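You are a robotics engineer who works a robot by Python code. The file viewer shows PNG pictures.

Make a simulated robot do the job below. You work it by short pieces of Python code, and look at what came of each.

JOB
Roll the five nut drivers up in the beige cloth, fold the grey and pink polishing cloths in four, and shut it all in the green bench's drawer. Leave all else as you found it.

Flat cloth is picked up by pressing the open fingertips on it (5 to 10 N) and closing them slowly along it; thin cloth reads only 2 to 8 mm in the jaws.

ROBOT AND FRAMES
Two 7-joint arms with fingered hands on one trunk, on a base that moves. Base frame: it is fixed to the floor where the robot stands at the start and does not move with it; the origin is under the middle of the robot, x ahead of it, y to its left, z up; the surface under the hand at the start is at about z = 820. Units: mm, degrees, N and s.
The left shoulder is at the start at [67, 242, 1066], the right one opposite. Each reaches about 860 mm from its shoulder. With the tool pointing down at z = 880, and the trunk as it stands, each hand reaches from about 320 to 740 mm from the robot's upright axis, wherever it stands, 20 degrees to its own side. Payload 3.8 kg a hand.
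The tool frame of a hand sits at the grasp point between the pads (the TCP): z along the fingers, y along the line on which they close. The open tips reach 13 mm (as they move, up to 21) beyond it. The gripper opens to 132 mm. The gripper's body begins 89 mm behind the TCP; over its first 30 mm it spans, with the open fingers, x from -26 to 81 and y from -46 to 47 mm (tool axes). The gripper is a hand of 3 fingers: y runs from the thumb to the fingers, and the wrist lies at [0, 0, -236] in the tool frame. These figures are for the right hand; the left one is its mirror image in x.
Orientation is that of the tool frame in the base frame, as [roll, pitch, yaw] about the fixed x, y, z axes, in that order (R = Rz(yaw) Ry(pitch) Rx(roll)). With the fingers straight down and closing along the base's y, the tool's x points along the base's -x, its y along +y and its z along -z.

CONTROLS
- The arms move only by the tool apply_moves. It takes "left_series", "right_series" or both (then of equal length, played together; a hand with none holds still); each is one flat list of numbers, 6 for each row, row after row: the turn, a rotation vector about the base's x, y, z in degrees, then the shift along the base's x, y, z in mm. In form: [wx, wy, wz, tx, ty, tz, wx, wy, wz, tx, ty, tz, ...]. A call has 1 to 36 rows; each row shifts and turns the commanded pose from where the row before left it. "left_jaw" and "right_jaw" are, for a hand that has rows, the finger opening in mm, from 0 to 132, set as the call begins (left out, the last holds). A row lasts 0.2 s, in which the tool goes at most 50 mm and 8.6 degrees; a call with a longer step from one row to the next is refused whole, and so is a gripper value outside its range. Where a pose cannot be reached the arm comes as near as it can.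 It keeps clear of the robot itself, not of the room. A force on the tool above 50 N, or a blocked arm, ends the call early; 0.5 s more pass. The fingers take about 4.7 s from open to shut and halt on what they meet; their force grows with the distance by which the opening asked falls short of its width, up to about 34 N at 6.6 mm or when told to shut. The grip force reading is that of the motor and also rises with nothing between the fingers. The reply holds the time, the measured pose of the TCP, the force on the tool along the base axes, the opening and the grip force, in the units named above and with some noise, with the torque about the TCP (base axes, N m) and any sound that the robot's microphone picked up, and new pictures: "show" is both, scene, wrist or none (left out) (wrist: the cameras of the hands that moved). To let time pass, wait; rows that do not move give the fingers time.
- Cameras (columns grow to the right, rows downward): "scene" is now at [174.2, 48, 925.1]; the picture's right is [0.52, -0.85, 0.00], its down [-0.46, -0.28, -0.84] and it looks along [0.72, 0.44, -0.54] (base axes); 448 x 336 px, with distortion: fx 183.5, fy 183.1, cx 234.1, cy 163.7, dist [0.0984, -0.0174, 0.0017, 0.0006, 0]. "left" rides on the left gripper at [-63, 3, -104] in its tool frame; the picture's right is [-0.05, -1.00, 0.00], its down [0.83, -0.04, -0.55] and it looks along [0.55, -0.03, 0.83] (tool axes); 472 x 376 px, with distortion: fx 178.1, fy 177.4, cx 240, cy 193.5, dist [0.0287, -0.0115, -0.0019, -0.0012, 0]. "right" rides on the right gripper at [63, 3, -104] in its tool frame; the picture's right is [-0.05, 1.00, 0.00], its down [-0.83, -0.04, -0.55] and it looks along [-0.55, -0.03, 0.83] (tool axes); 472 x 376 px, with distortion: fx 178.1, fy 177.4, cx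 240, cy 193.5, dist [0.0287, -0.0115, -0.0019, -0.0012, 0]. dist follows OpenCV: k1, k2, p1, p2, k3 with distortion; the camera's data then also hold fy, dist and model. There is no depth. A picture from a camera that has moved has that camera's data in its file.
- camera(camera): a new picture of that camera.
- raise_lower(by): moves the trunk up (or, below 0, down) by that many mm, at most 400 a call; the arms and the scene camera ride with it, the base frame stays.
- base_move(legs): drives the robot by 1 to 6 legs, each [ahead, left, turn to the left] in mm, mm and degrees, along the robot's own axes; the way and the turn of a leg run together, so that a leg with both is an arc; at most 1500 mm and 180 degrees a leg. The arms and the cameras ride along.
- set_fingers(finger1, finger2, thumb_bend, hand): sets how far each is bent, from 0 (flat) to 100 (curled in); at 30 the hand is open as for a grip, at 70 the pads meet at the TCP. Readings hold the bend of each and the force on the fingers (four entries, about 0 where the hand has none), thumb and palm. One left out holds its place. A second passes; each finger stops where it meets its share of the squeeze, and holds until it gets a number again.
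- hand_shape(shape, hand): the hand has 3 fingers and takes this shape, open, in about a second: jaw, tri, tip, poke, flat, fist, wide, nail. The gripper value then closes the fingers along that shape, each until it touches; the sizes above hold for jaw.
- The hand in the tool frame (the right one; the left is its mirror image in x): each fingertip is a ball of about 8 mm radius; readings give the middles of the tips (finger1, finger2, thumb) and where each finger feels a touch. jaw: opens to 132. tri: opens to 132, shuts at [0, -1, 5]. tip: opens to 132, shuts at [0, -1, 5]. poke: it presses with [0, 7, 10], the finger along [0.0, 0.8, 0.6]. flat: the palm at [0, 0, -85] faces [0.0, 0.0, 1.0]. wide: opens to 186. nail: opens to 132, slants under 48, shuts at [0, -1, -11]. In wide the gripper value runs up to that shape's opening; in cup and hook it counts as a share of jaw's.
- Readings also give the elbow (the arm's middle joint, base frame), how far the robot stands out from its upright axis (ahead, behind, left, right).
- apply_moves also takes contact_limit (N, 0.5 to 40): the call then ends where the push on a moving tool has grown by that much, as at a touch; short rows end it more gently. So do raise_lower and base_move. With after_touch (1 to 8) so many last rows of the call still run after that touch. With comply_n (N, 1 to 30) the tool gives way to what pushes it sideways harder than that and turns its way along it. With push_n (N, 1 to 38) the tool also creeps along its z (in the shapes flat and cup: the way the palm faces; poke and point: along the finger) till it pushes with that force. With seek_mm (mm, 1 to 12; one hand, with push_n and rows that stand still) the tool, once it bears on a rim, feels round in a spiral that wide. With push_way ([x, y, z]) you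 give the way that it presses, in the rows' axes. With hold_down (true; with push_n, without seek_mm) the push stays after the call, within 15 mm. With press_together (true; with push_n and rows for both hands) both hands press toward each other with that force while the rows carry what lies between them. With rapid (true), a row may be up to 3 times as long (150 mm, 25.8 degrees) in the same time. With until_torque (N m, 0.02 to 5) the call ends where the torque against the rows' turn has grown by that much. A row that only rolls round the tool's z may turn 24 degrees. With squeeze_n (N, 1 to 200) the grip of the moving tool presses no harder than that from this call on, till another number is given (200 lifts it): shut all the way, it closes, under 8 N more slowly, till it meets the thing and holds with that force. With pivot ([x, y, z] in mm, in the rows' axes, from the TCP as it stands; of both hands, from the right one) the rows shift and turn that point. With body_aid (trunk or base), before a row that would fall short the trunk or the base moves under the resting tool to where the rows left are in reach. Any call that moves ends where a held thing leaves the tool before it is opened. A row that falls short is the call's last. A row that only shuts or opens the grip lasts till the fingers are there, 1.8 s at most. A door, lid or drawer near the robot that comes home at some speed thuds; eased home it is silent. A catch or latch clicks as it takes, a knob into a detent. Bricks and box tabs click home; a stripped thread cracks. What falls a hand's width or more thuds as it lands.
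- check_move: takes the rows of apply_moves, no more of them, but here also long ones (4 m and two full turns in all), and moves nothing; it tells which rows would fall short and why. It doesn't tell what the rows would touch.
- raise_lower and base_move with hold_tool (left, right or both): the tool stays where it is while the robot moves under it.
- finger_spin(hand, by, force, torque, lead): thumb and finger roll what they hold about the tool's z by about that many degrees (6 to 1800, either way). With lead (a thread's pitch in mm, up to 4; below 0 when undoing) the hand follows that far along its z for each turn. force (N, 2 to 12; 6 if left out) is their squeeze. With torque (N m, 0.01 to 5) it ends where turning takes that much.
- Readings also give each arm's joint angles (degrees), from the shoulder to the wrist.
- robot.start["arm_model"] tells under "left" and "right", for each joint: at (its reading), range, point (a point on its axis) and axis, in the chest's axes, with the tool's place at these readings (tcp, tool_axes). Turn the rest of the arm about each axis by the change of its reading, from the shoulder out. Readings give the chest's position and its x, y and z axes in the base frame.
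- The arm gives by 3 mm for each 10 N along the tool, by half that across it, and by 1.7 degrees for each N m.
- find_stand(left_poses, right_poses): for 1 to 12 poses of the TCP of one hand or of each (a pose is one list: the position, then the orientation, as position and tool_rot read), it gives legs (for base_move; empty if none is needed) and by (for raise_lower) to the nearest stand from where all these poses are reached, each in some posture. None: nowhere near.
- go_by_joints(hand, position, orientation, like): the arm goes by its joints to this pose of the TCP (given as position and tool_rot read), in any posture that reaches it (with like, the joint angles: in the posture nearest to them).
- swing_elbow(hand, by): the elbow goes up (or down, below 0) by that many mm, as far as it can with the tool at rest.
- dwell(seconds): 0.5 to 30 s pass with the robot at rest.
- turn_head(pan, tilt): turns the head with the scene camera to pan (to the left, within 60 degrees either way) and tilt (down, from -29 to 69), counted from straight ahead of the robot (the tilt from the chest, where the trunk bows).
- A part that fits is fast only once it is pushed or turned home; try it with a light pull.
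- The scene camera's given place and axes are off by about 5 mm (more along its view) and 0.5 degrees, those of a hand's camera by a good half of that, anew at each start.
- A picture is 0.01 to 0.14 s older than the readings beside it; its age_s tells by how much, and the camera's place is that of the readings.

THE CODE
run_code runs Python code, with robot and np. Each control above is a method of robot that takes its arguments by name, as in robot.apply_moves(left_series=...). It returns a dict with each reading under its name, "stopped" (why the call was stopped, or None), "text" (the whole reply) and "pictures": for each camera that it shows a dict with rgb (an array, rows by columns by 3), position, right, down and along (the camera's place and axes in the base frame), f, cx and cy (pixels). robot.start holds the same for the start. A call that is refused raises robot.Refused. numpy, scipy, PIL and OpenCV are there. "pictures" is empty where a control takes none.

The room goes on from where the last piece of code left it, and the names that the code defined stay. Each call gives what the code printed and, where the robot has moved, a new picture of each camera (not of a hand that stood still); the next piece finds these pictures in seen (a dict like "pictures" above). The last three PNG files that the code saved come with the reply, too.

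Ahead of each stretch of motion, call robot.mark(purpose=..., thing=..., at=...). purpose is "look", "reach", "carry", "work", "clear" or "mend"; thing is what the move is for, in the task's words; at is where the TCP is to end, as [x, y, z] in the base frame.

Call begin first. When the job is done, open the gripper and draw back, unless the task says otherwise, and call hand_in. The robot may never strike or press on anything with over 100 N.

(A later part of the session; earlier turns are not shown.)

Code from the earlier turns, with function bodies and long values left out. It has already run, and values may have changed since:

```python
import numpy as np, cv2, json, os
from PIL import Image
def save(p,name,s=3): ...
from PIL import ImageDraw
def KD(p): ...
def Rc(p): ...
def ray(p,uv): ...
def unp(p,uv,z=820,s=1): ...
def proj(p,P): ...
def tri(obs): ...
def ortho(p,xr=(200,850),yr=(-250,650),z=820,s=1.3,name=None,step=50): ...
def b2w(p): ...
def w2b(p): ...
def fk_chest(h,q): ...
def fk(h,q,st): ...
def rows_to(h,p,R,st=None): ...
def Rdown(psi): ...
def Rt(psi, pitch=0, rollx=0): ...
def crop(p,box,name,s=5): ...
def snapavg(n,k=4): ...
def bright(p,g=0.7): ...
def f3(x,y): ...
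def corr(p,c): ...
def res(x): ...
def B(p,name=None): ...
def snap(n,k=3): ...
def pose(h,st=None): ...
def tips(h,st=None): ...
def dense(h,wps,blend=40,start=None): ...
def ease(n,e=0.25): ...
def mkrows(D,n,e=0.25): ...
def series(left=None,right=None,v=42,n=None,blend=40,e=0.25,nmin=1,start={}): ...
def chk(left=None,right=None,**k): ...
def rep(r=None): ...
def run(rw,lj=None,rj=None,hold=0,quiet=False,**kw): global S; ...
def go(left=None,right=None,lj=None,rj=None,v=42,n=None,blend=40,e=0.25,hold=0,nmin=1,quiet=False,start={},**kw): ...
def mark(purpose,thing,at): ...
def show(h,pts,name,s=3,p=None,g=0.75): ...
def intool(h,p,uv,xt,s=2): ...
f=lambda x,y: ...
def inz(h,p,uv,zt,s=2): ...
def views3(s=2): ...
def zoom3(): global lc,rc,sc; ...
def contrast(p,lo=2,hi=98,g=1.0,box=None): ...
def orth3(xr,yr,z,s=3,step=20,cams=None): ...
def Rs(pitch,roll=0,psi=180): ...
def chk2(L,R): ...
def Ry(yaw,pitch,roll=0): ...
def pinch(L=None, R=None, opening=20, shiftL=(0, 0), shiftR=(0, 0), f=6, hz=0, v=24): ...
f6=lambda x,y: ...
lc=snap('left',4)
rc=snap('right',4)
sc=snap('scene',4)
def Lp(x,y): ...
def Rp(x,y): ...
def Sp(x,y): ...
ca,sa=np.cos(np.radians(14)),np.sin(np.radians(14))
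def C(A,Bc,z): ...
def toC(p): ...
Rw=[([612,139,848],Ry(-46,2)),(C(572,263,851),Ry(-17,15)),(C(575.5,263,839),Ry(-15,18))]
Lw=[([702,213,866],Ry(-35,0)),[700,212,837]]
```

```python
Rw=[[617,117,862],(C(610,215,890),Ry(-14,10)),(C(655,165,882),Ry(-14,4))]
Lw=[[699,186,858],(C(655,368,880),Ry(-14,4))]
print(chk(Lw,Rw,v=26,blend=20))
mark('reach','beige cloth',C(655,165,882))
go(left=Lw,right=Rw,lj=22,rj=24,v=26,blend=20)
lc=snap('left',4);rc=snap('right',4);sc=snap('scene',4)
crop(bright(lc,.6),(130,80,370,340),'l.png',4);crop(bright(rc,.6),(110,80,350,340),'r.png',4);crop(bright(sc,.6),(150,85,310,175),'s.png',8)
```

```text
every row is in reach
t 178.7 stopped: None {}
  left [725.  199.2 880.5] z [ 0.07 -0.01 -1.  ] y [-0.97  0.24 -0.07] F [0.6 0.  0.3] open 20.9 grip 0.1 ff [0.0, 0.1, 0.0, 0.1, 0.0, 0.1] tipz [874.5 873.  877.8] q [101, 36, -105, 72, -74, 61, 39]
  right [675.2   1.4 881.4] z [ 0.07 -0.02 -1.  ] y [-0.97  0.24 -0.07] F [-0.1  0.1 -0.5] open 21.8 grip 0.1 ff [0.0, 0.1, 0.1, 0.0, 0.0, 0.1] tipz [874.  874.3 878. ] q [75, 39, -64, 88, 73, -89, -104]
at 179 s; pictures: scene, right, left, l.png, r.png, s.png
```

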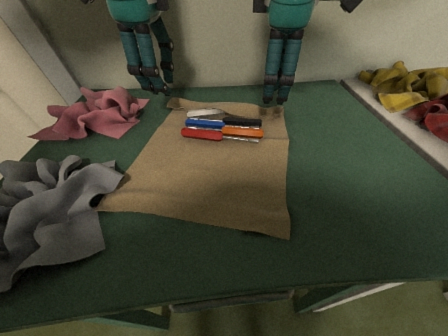

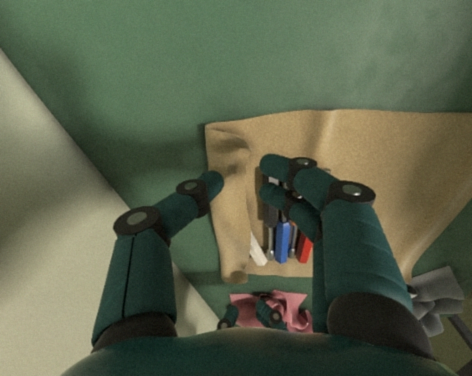

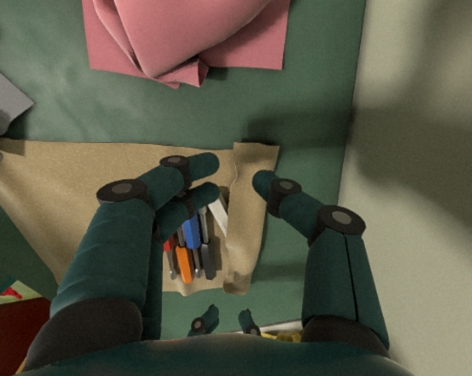

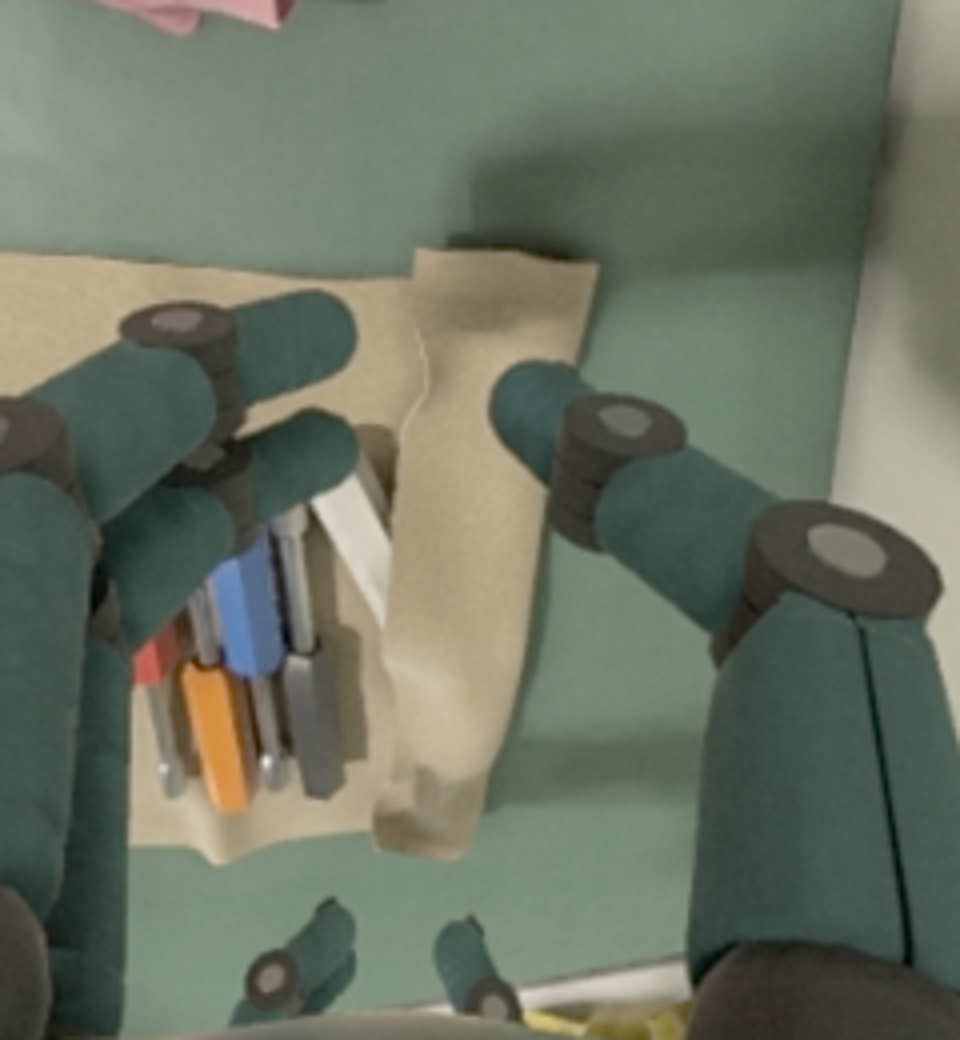

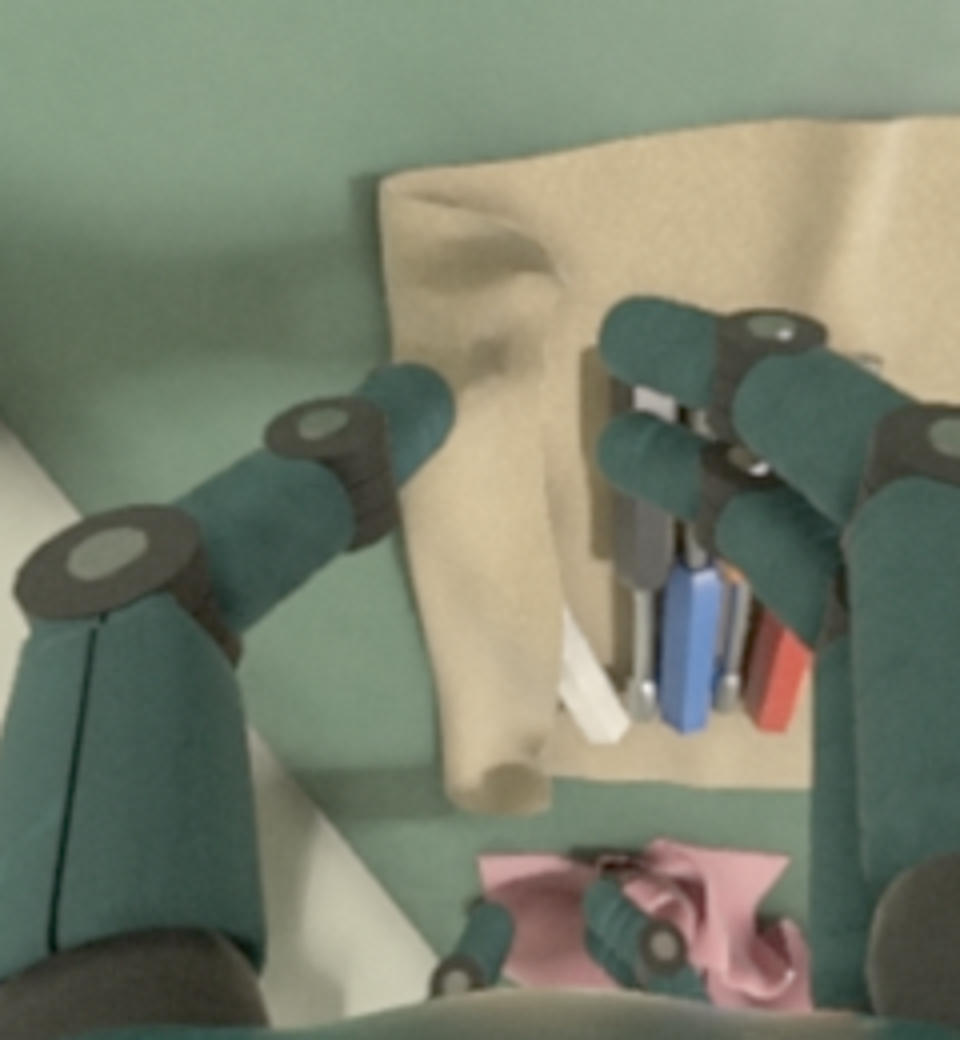

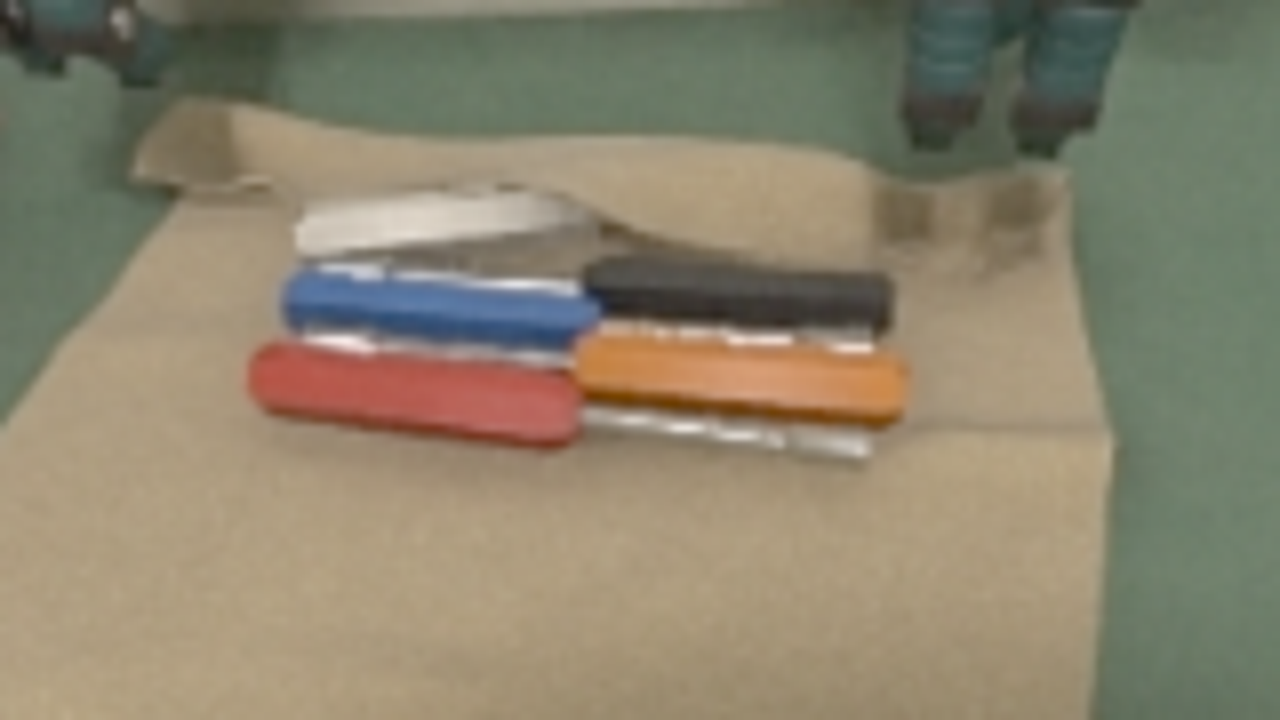

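```python
def Lp(x,y): return (lc,(130+(x+.5)/4-.5,80+(y+.5)/4-.5),1)
def Rp(x,y): return (rc,(110+(x+.5)/4-.5,80+(y+.5)/4-.5),1)
for n,o in dict(corner=[Lp(414,248),Rp(550,808),Sp(133,178)],fold=[Lp(599,265),Rp(450,800),Sp(182,100)],kink=[Lp(428,385),Sp(275,188)],
   wend=[Rp(608,730),Sp(298,238)],edgeW=[Lp(385,620),Rp(563,610)],foldR=[Lp(465,855),Rp(382,182),Sp(1066,172)],curl=[Rp(558,280),Sp(990,280)],
   redend=[Rp(770,725),Sp(252,378)],redsock=[Lp(175,792),Sp(868,448)],blackend=[Lp(322,790),Sp(888,305)]).items():
    X,e=tri(o); print(n,toC(X).round(1),np.round(e,1))
def orthoC(p,Ar,Br,z,s=4,name=None,step=20):
    As=np.arange(Ar[1],Ar[0],-1/s); Bs=np.arange(Br[1],Br[0],-1/s)
    Y,X=np.meshgrid(Bs,As); P=np.c_[X.ravel()*ca+Y.ravel()*sa,-X.ravel()*sa+Y.ravel()*ca,np.full(X.size,z)]
    uv=proj(p,P).astype(np.float32)
    im=cv2.remap(p['rgb'].astype(np.uint8),uv[:,0].reshape(X.shape),uv[:,1].reshape(X.shape),cv2.INTER_CUBIC)
    im=Image.fromarray(im); d=ImageDraw.Draw(im,'RGBA')
    for x in range(int(np.ceil(Ar[0]/step)*step),Ar[1],step):
        r=(Ar[1]-x)*s; d.line([(0,r),(im.width,r)],fill=(255,255,255,60)); d.text((2,r),str(x),fill=(255,255,0,255))
    for y in range(int(np.ceil(Br[0]/step)*step),Br[1],step):
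        c=(Br[1]-y)*s; d.line([(c,0),(c,im.height)],fill=(255,255,255,60)); d.text((c+2,2),str(y),fill=(255,255,0,255))
    if name: im.save(name)
    return im
def orth3C(Ar,Br,z,s=4,step=20):
    for n,p in zip('lrs',(lc,rc,sc)): orthoC(contrast(p,g=.9),Ar,Br,z,s,'o_'+n+'.png',step)
orth3C((550,730),(110,410),826)
```

```text
corner [657.3 382.7 825.7] [3.1 2.  1.4]
fold [698.5 382.  825.9] [1.8 2.1 1.7]
kink [660.7 346.6 823.7] [2.5 2.5]
wend [637.1 329.7 826.5] [0.6 0.6]
edgeW [650.9 268.  826.4] [1.5 1.5]
foldR [686.1 137.6 832.5] [2.8 2.7 2. ]
curl [651.3 158.3 824.3] [2.2 2.2]
redend [581.2 322.3 826.6] [0.3 0.3]
redsock [575.6 182.6 828.1] [1. 1.]
blackend [627.8 181.3 828.8] [0.8 0.8]
at 179 s; pictures: o_l.png, o_r.png, o_s.png
```

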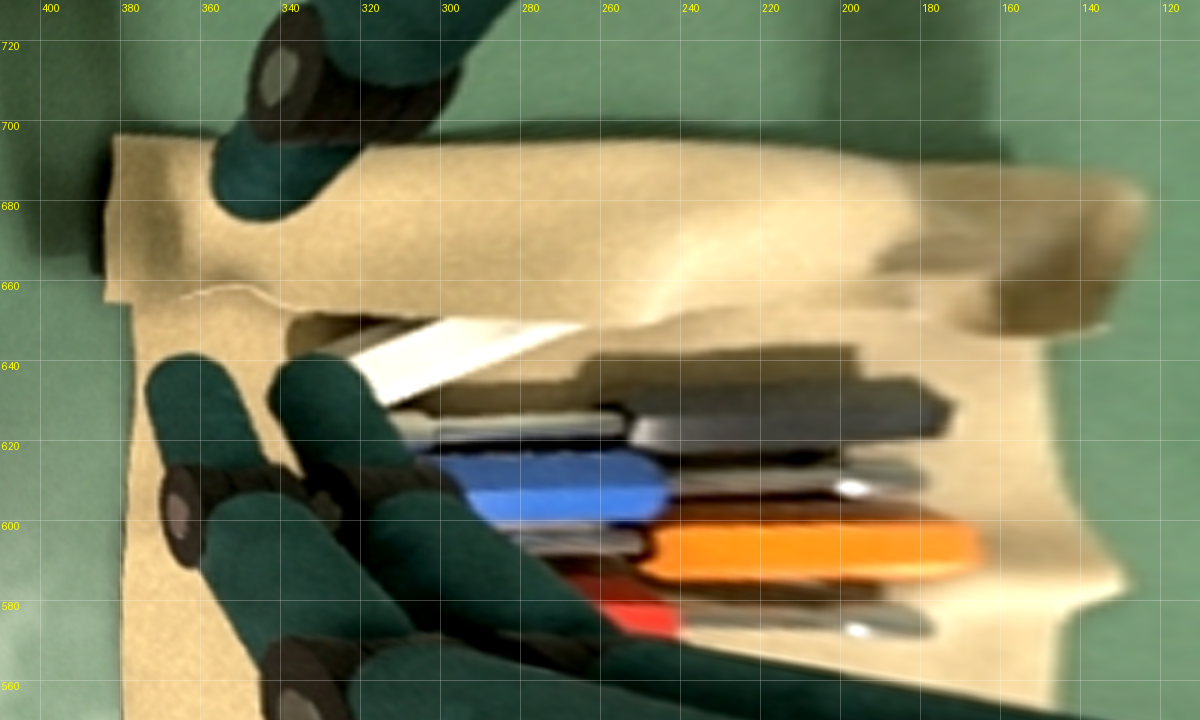

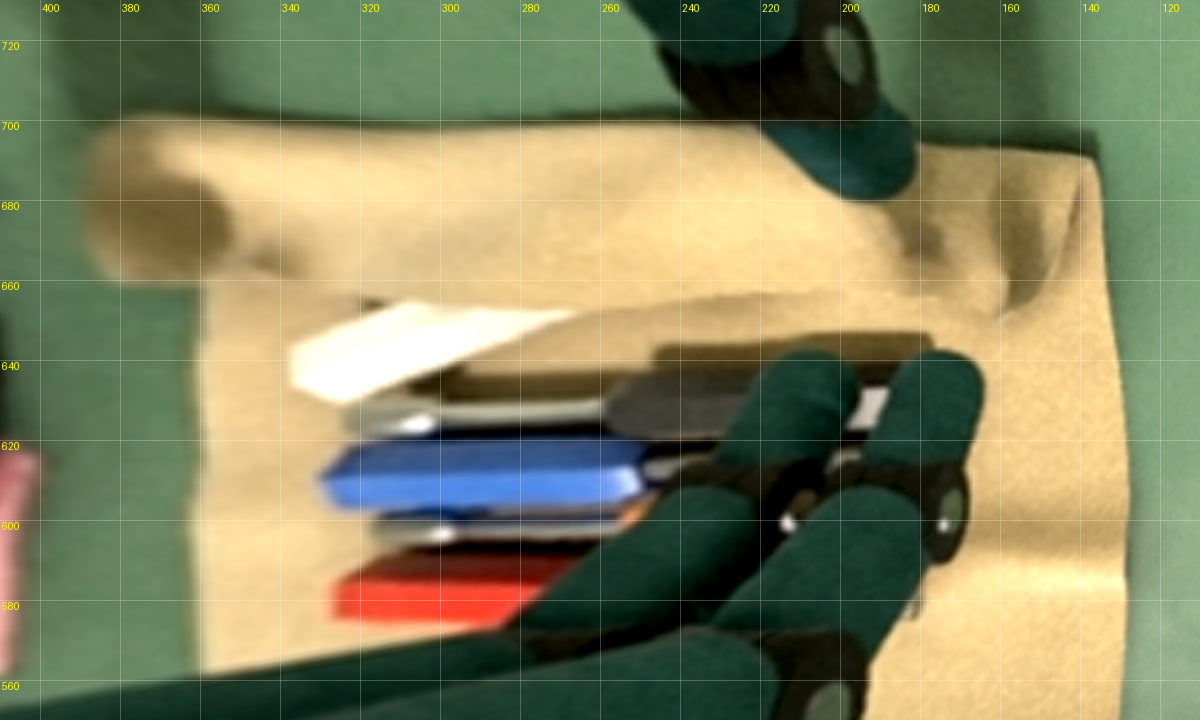

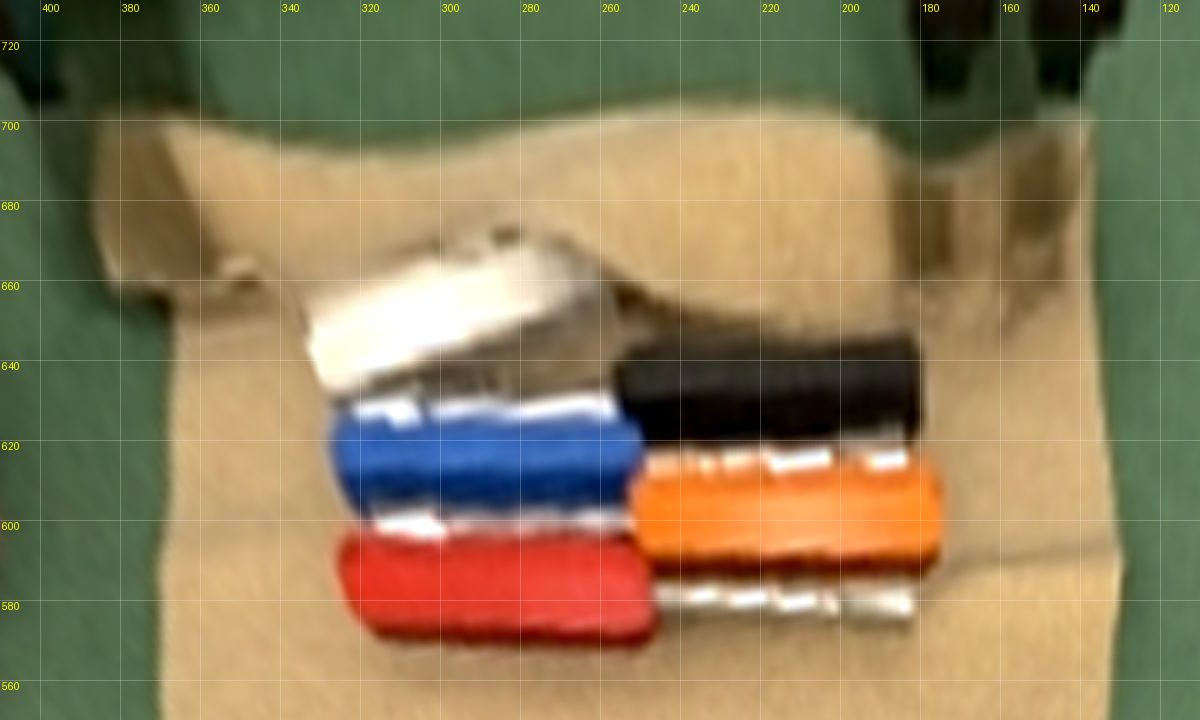

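```python
Rp3=Ry(-14,-4)
Lw=[(C(663,363,856),Rp3),C(663.5,363,837)]
Rw=[(C(660,156,855),Rp3),C(660.5,156,835.5)]
print(chk(Lw,Rw,v=16,blend=10))
mark('reach','beige cloth',C(660.5,156,834))
go(left=Lw,right=Rw,lj=25,rj=27,v=16,blend=10)
run({h:np.zeros((3,6)) for h in('left','right')},push_n=2)
for h in('left','right'): print(toC(tips(h)).round(1))
zoom3()
```

```text
every row is in reach
t 180.3 stopped: None {}
  left [730.9 190.7 836.4] z [-0.07  0.02 -1.  ] y [-0.97  0.24  0.07] F [-0.   0.3  0.3] open 22.8 grip 0.1 ff [0.0, 0.1, 0.0, 0.0, 0.0, 0.0] tipz [831.8 831.9 830.9] q [95, 25, -103, 52, -68, 70, 27]
  right [678.7  -8.4 835.7] z [-0.07  0.01 -1.  ] y [-0.97  0.24  0.07] F [-0.4 -0.1  0.1] open 26.0 grip 0.1 ff [0.0, 0.0, 0.1, 0.0, 0.1, 0.2] tipz [831.2 830.8 830.4] q [73, 35, -65, 75, 77, -88, -114]
t 181.3 stopped: None {}
  left [731.2 191.  835. ] z [-0.07  0.01 -1.  ] y [-0.97  0.24  0.07] F [ 0.4 -0.   1. ] open 22.8 grip 0.1 ff [0.1, 0.0, 0.0, 0.1, 0.1, 0.0] tipz [830.3 830.5 829.6] q [94, 25, -103, 52, -68, 70, 27]
  right [678.9  -8.6 833.6] z [-0.07  0.01 -1.  ] y [-0.97  0.24  0.07] F [-0.4  0.   0.7] open 26.1 grip 0.1 ff [0.0, 0.1, 0.0, 0.0, 0.0, 0.1] tipz [829.1 828.7 828.2] q [72, 35, -65, 75, 77, -88, -114]
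[[643.3 374.2 830.3]
 [643.4 349.8 830.5]
 [684.1 362.7 829.6]]
[[639.3 144.5 829.1]
 [639.3 168.1 828.7]
 [682.2 155.9 828.2]]
at 181 s; pictures: scene, right, left, l.png, r.png, s.png
```

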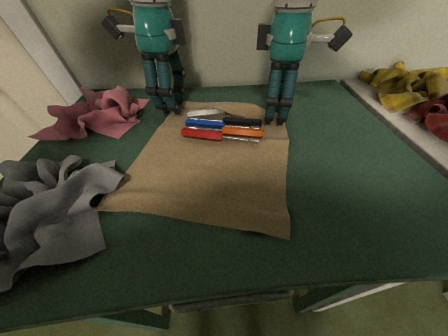

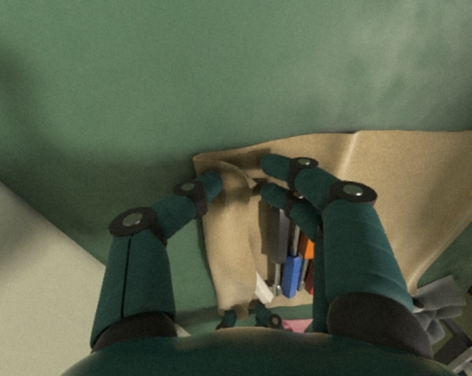

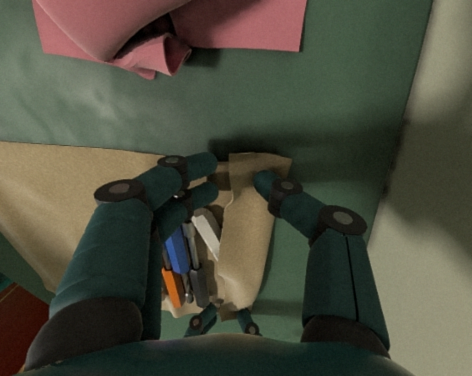

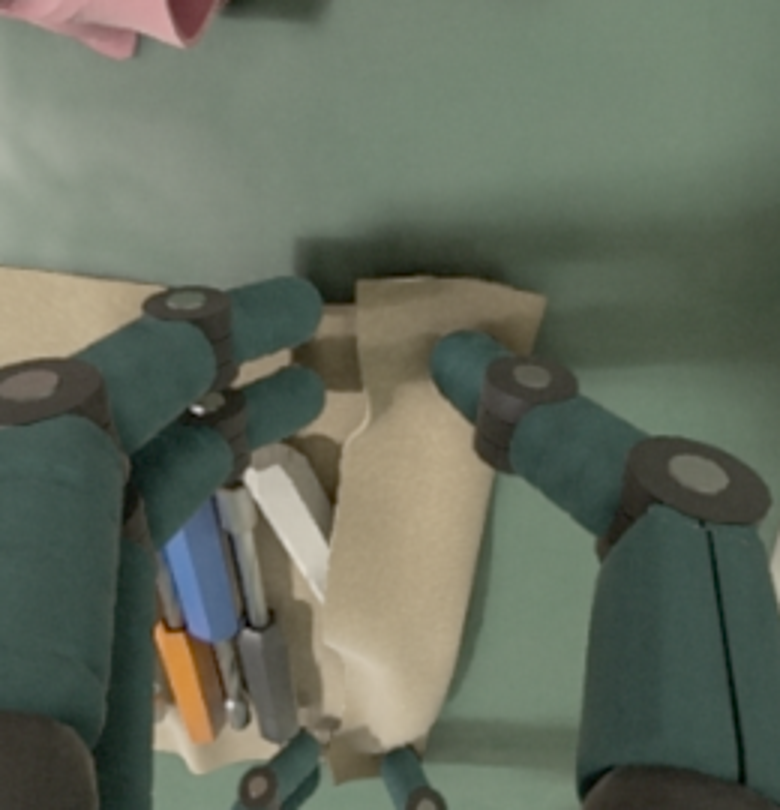

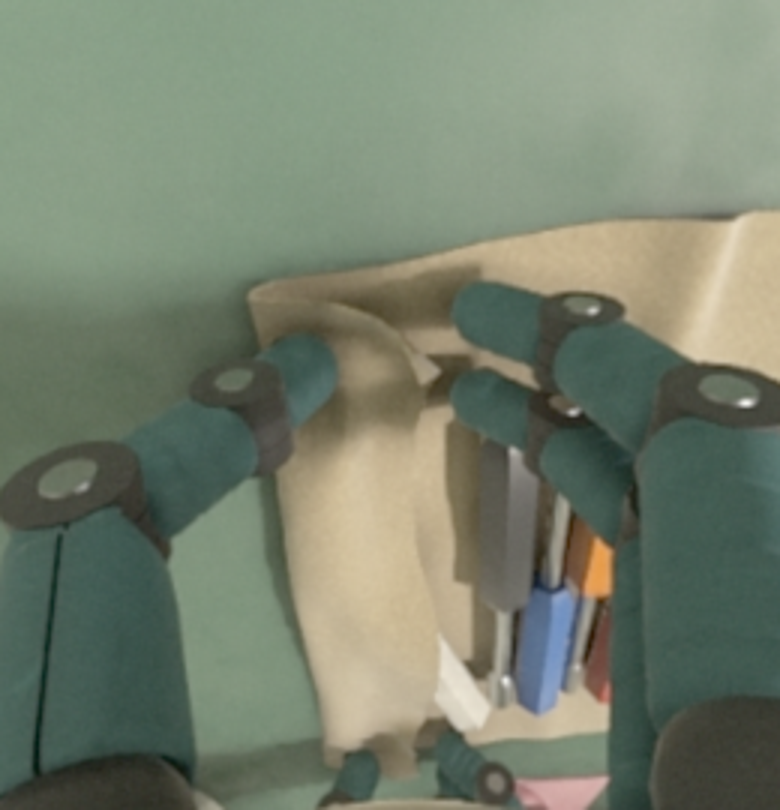

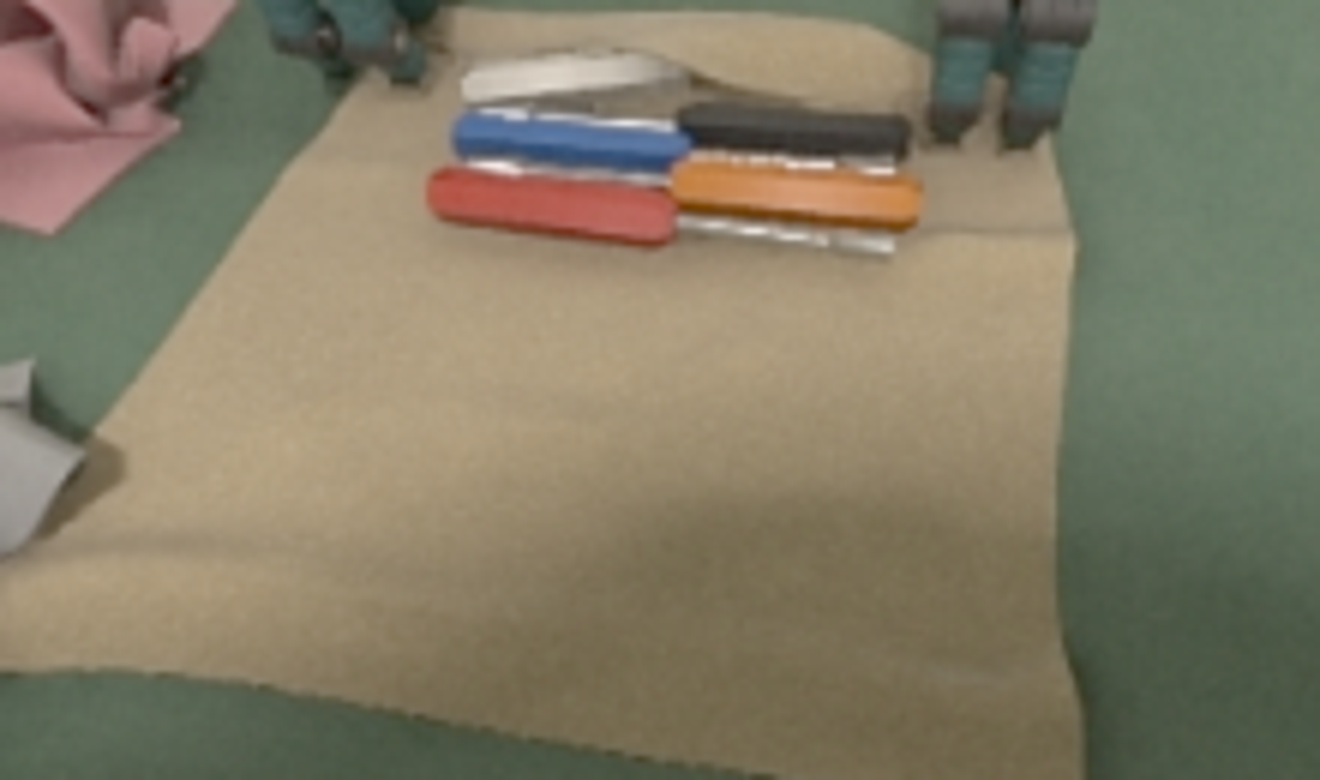

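```python
mark('work','beige cloth',C(672,156,832))
run({h:np.zeros((2,6)) for h in('left','right')},push_n=3)
zoom3()
```

```text
t 181.9 stopped: None {}
  left [730.8 191.4 834.5] z [-0.07  0.01 -1.  ] y [-0.97  0.24  0.07] F [ 0.7 -0.2  2.3] open 23.5 grip 0.2 ff [0.0, 0.1, 0.0, 0.0, 0.0, 0.0] tipz [829.8 830.  829.1] q [94, 25, -103, 52, -68, 70, 27]
  right [679.5  -8.7 833.7] z [-0.07  0.01 -1.  ] y [-0.97  0.24  0.07] F [ 0.  -0.2  4. ] open 24.4 grip 0.2 ff [0.1, 0.0, 0.0, 0.0, 0.0, 0.1] tipz [829.1 828.7 828.4] q [72, 35, -65, 75, 77, -88, -114]
at 182 s; pictures: scene, l.png, r.png, s.png
```

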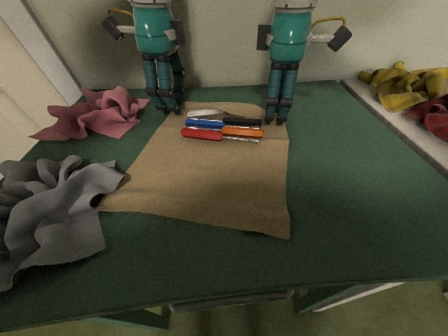

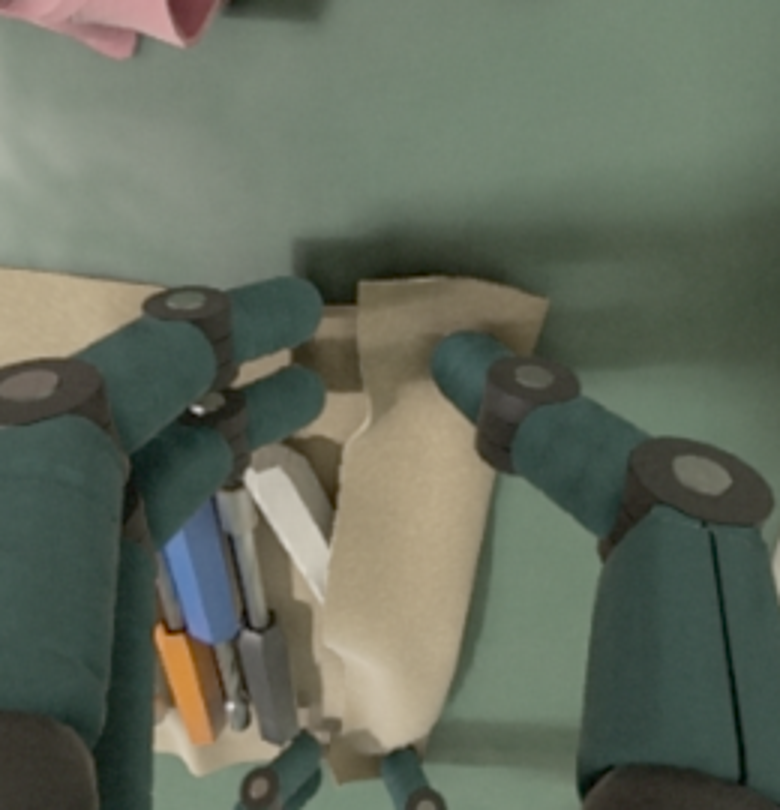

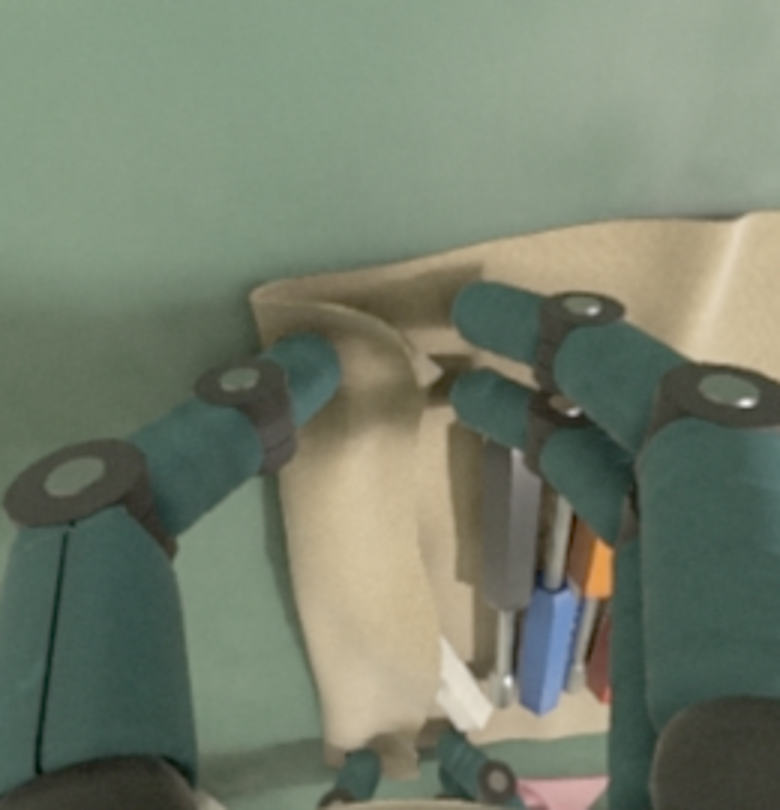

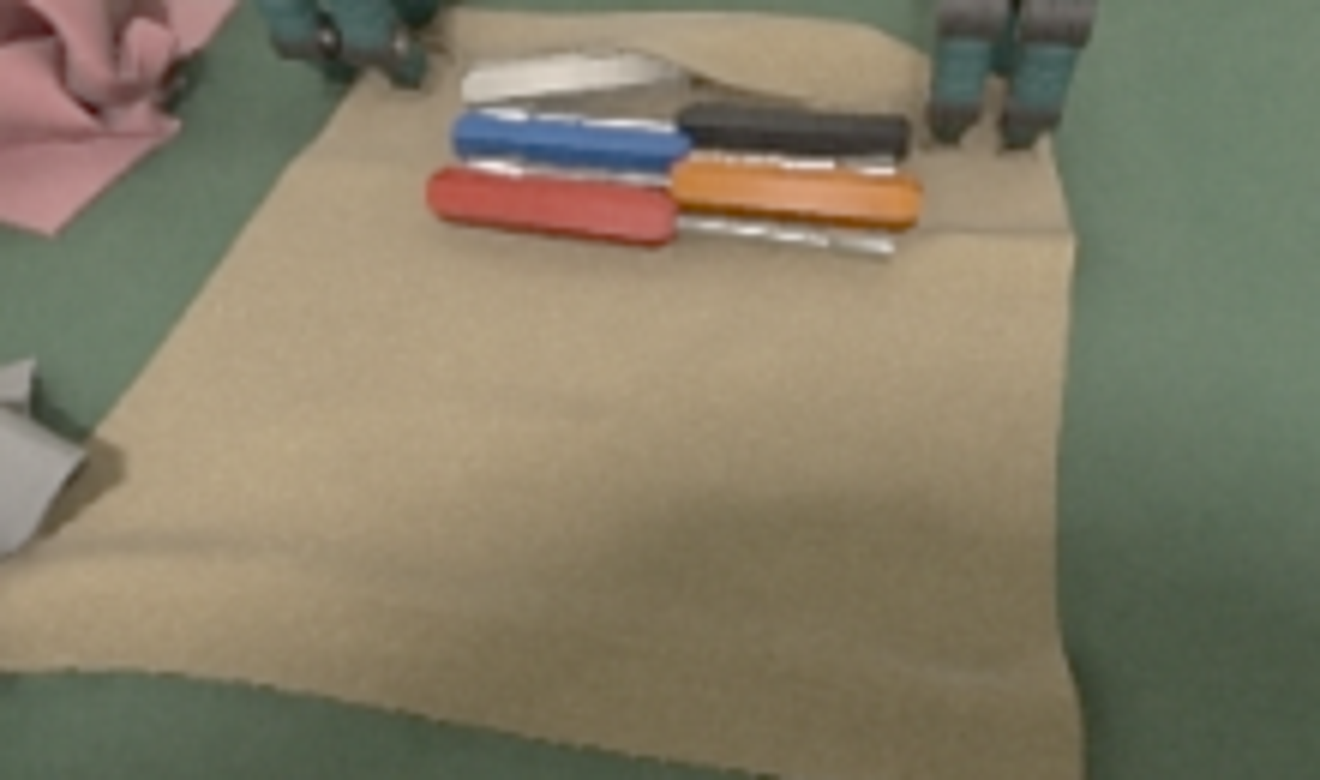

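```python
d=np.array(C(10,0,0))/5
run({h:np.tile(np.r_[0,0,0,b2w(d)],(5,1)) for h in('left','right')},lj=0,rj=0,push_n=2.5,squeeze_n=20,hold=2)
for h in('left','right'): print(toC(tips(h)).round(1))
zoom3()
```

```text
t 183.8 stopped: None {}
  left [740.3 188.6 832.8] z [-0.07  0.01 -1.  ] y [-0.97  0.24  0.07] F [ 0.2 -0.4  1.8] open 0.0 grip 20.6 ff [0.0, 0.0, 0.0, 0.1, 0.0, 0.0] tipz [827.8 827.2 828.5] q [94, 22, -103, 46, -68, 71, 24]
  right [688.8 -10.3 832.6] z [-0.07  0.01 -1.  ] y [-0.97  0.24  0.07] F [0.1 0.3 2.9] open 0.0 grip 20.3 ff [0.1, 0.0, 0.1, 0.0, 0.1, 0.0] tipz [828.4 825.5 828. ] q [73, 34, -65, 72, 77, -88, -116]
[[669.2 374.  827.8]
 [669.7 349.9 827.2]
 [677.8 362.2 828.5]]
[[669.7 144.6 828.4]
 [665.9 168.1 825.5]
 [678.7 156.8 828. ]]
at 186 s; pictures: scene, right, left, l.png, r.png, s.png
```

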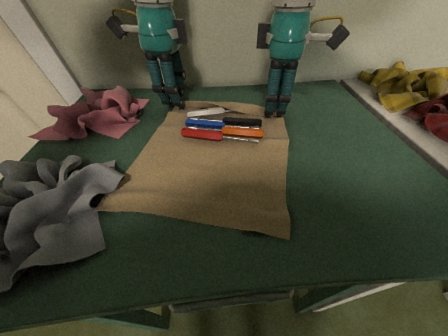

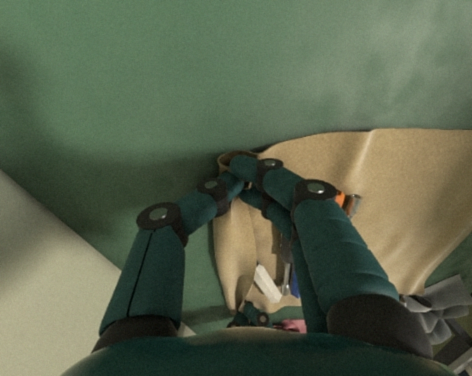

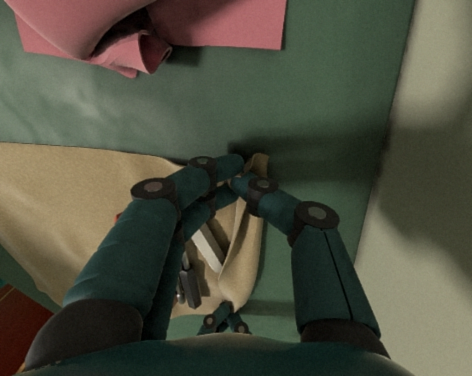

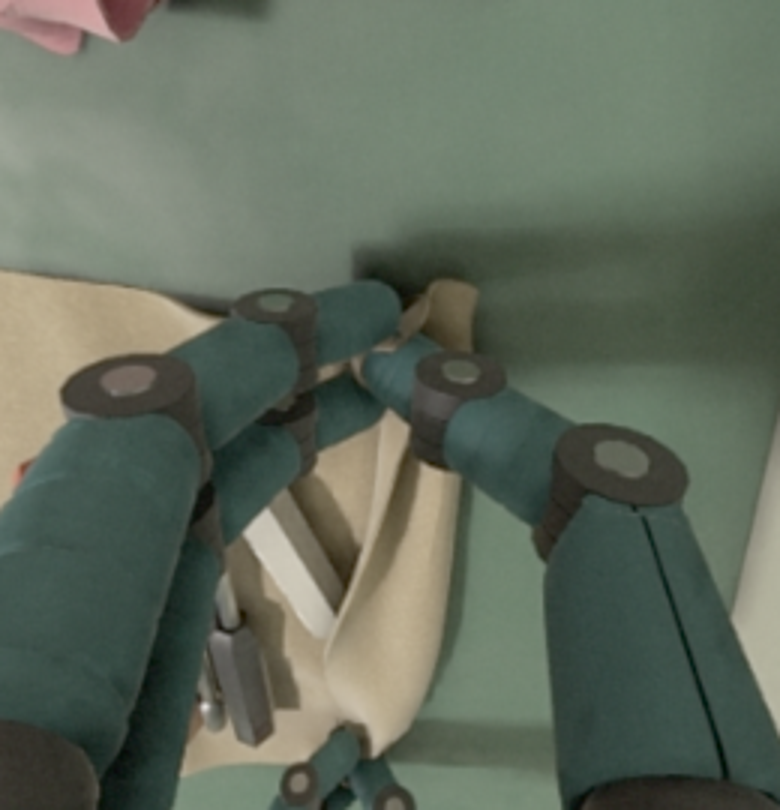

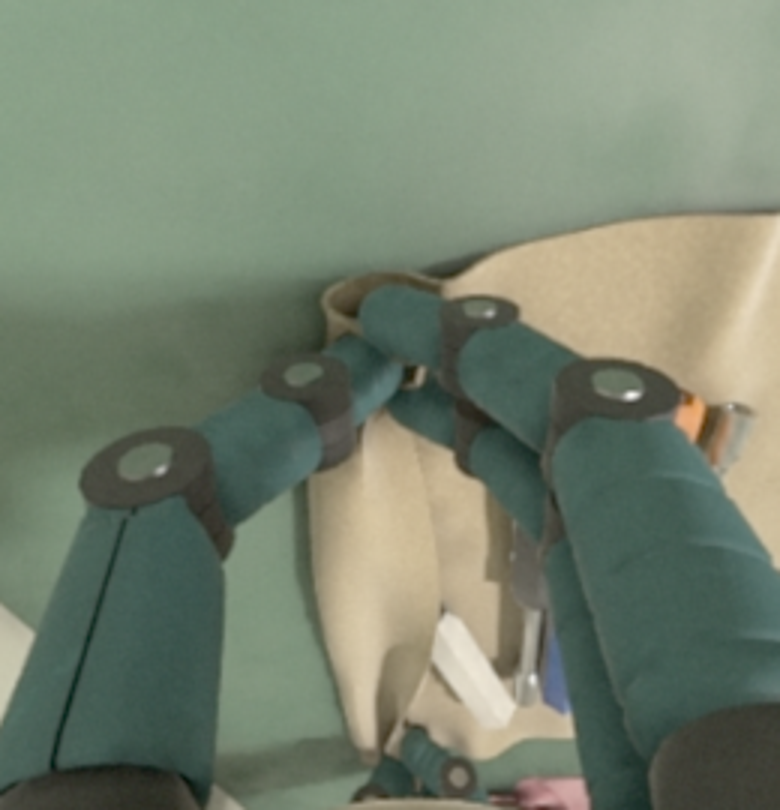

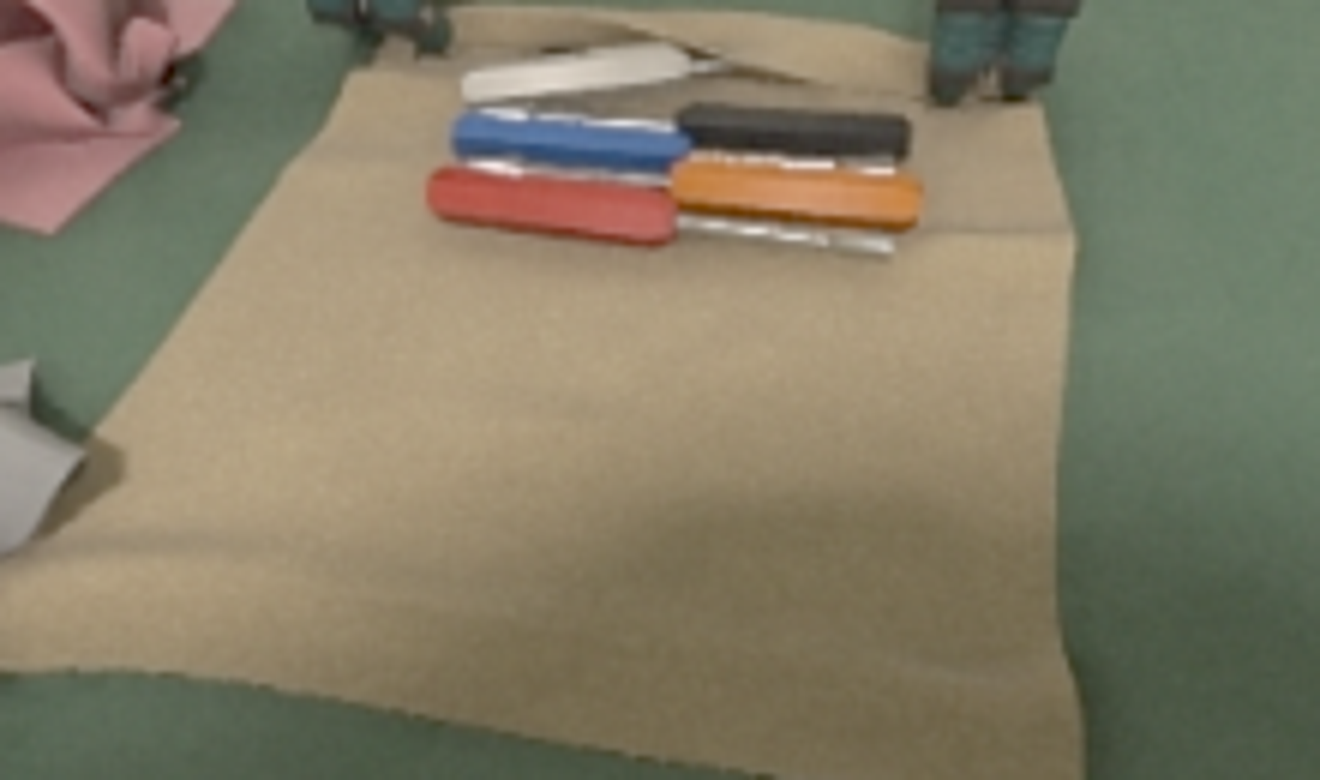

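```python
R0=Ry(-14,0)
mark('work','beige cloth',C(662,156,880))
go(left=[(C(662,362,882),R0)],right=[(C(662,156,881),R0)],v=12)
zoom3()
```

```text
t 187.6 stopped: None {}
  left [729.9 191.1 881.9] z [ 0. -0. -1.] y [-0.97  0.24 -0.  ] F [ 0.1 -0.3  0.5] open 0.0 grip 20.1 ff [0.1, 0.0, 0.1, 0.0, 0.1, 0.1] tipz [876.7 876.1 878.3] q [100, 32, -103, 64, -70, 67, 33]
  right [679.2  -8.9 880.4] z [-0.01  0.01 -1.  ] y [-0.97  0.25  0.01] F [-0.1  0.4 -0.5] open 0.0 grip 20.3 ff [0.1, 0.1, 0.1, 0.0, 0.0, 0.1] tipz [875.  873.2 876.3] q [75, 39, -63, 83, 77, -91, -109]
at 188 s; pictures: scene, right, left, l.png, r.png, s.png
```

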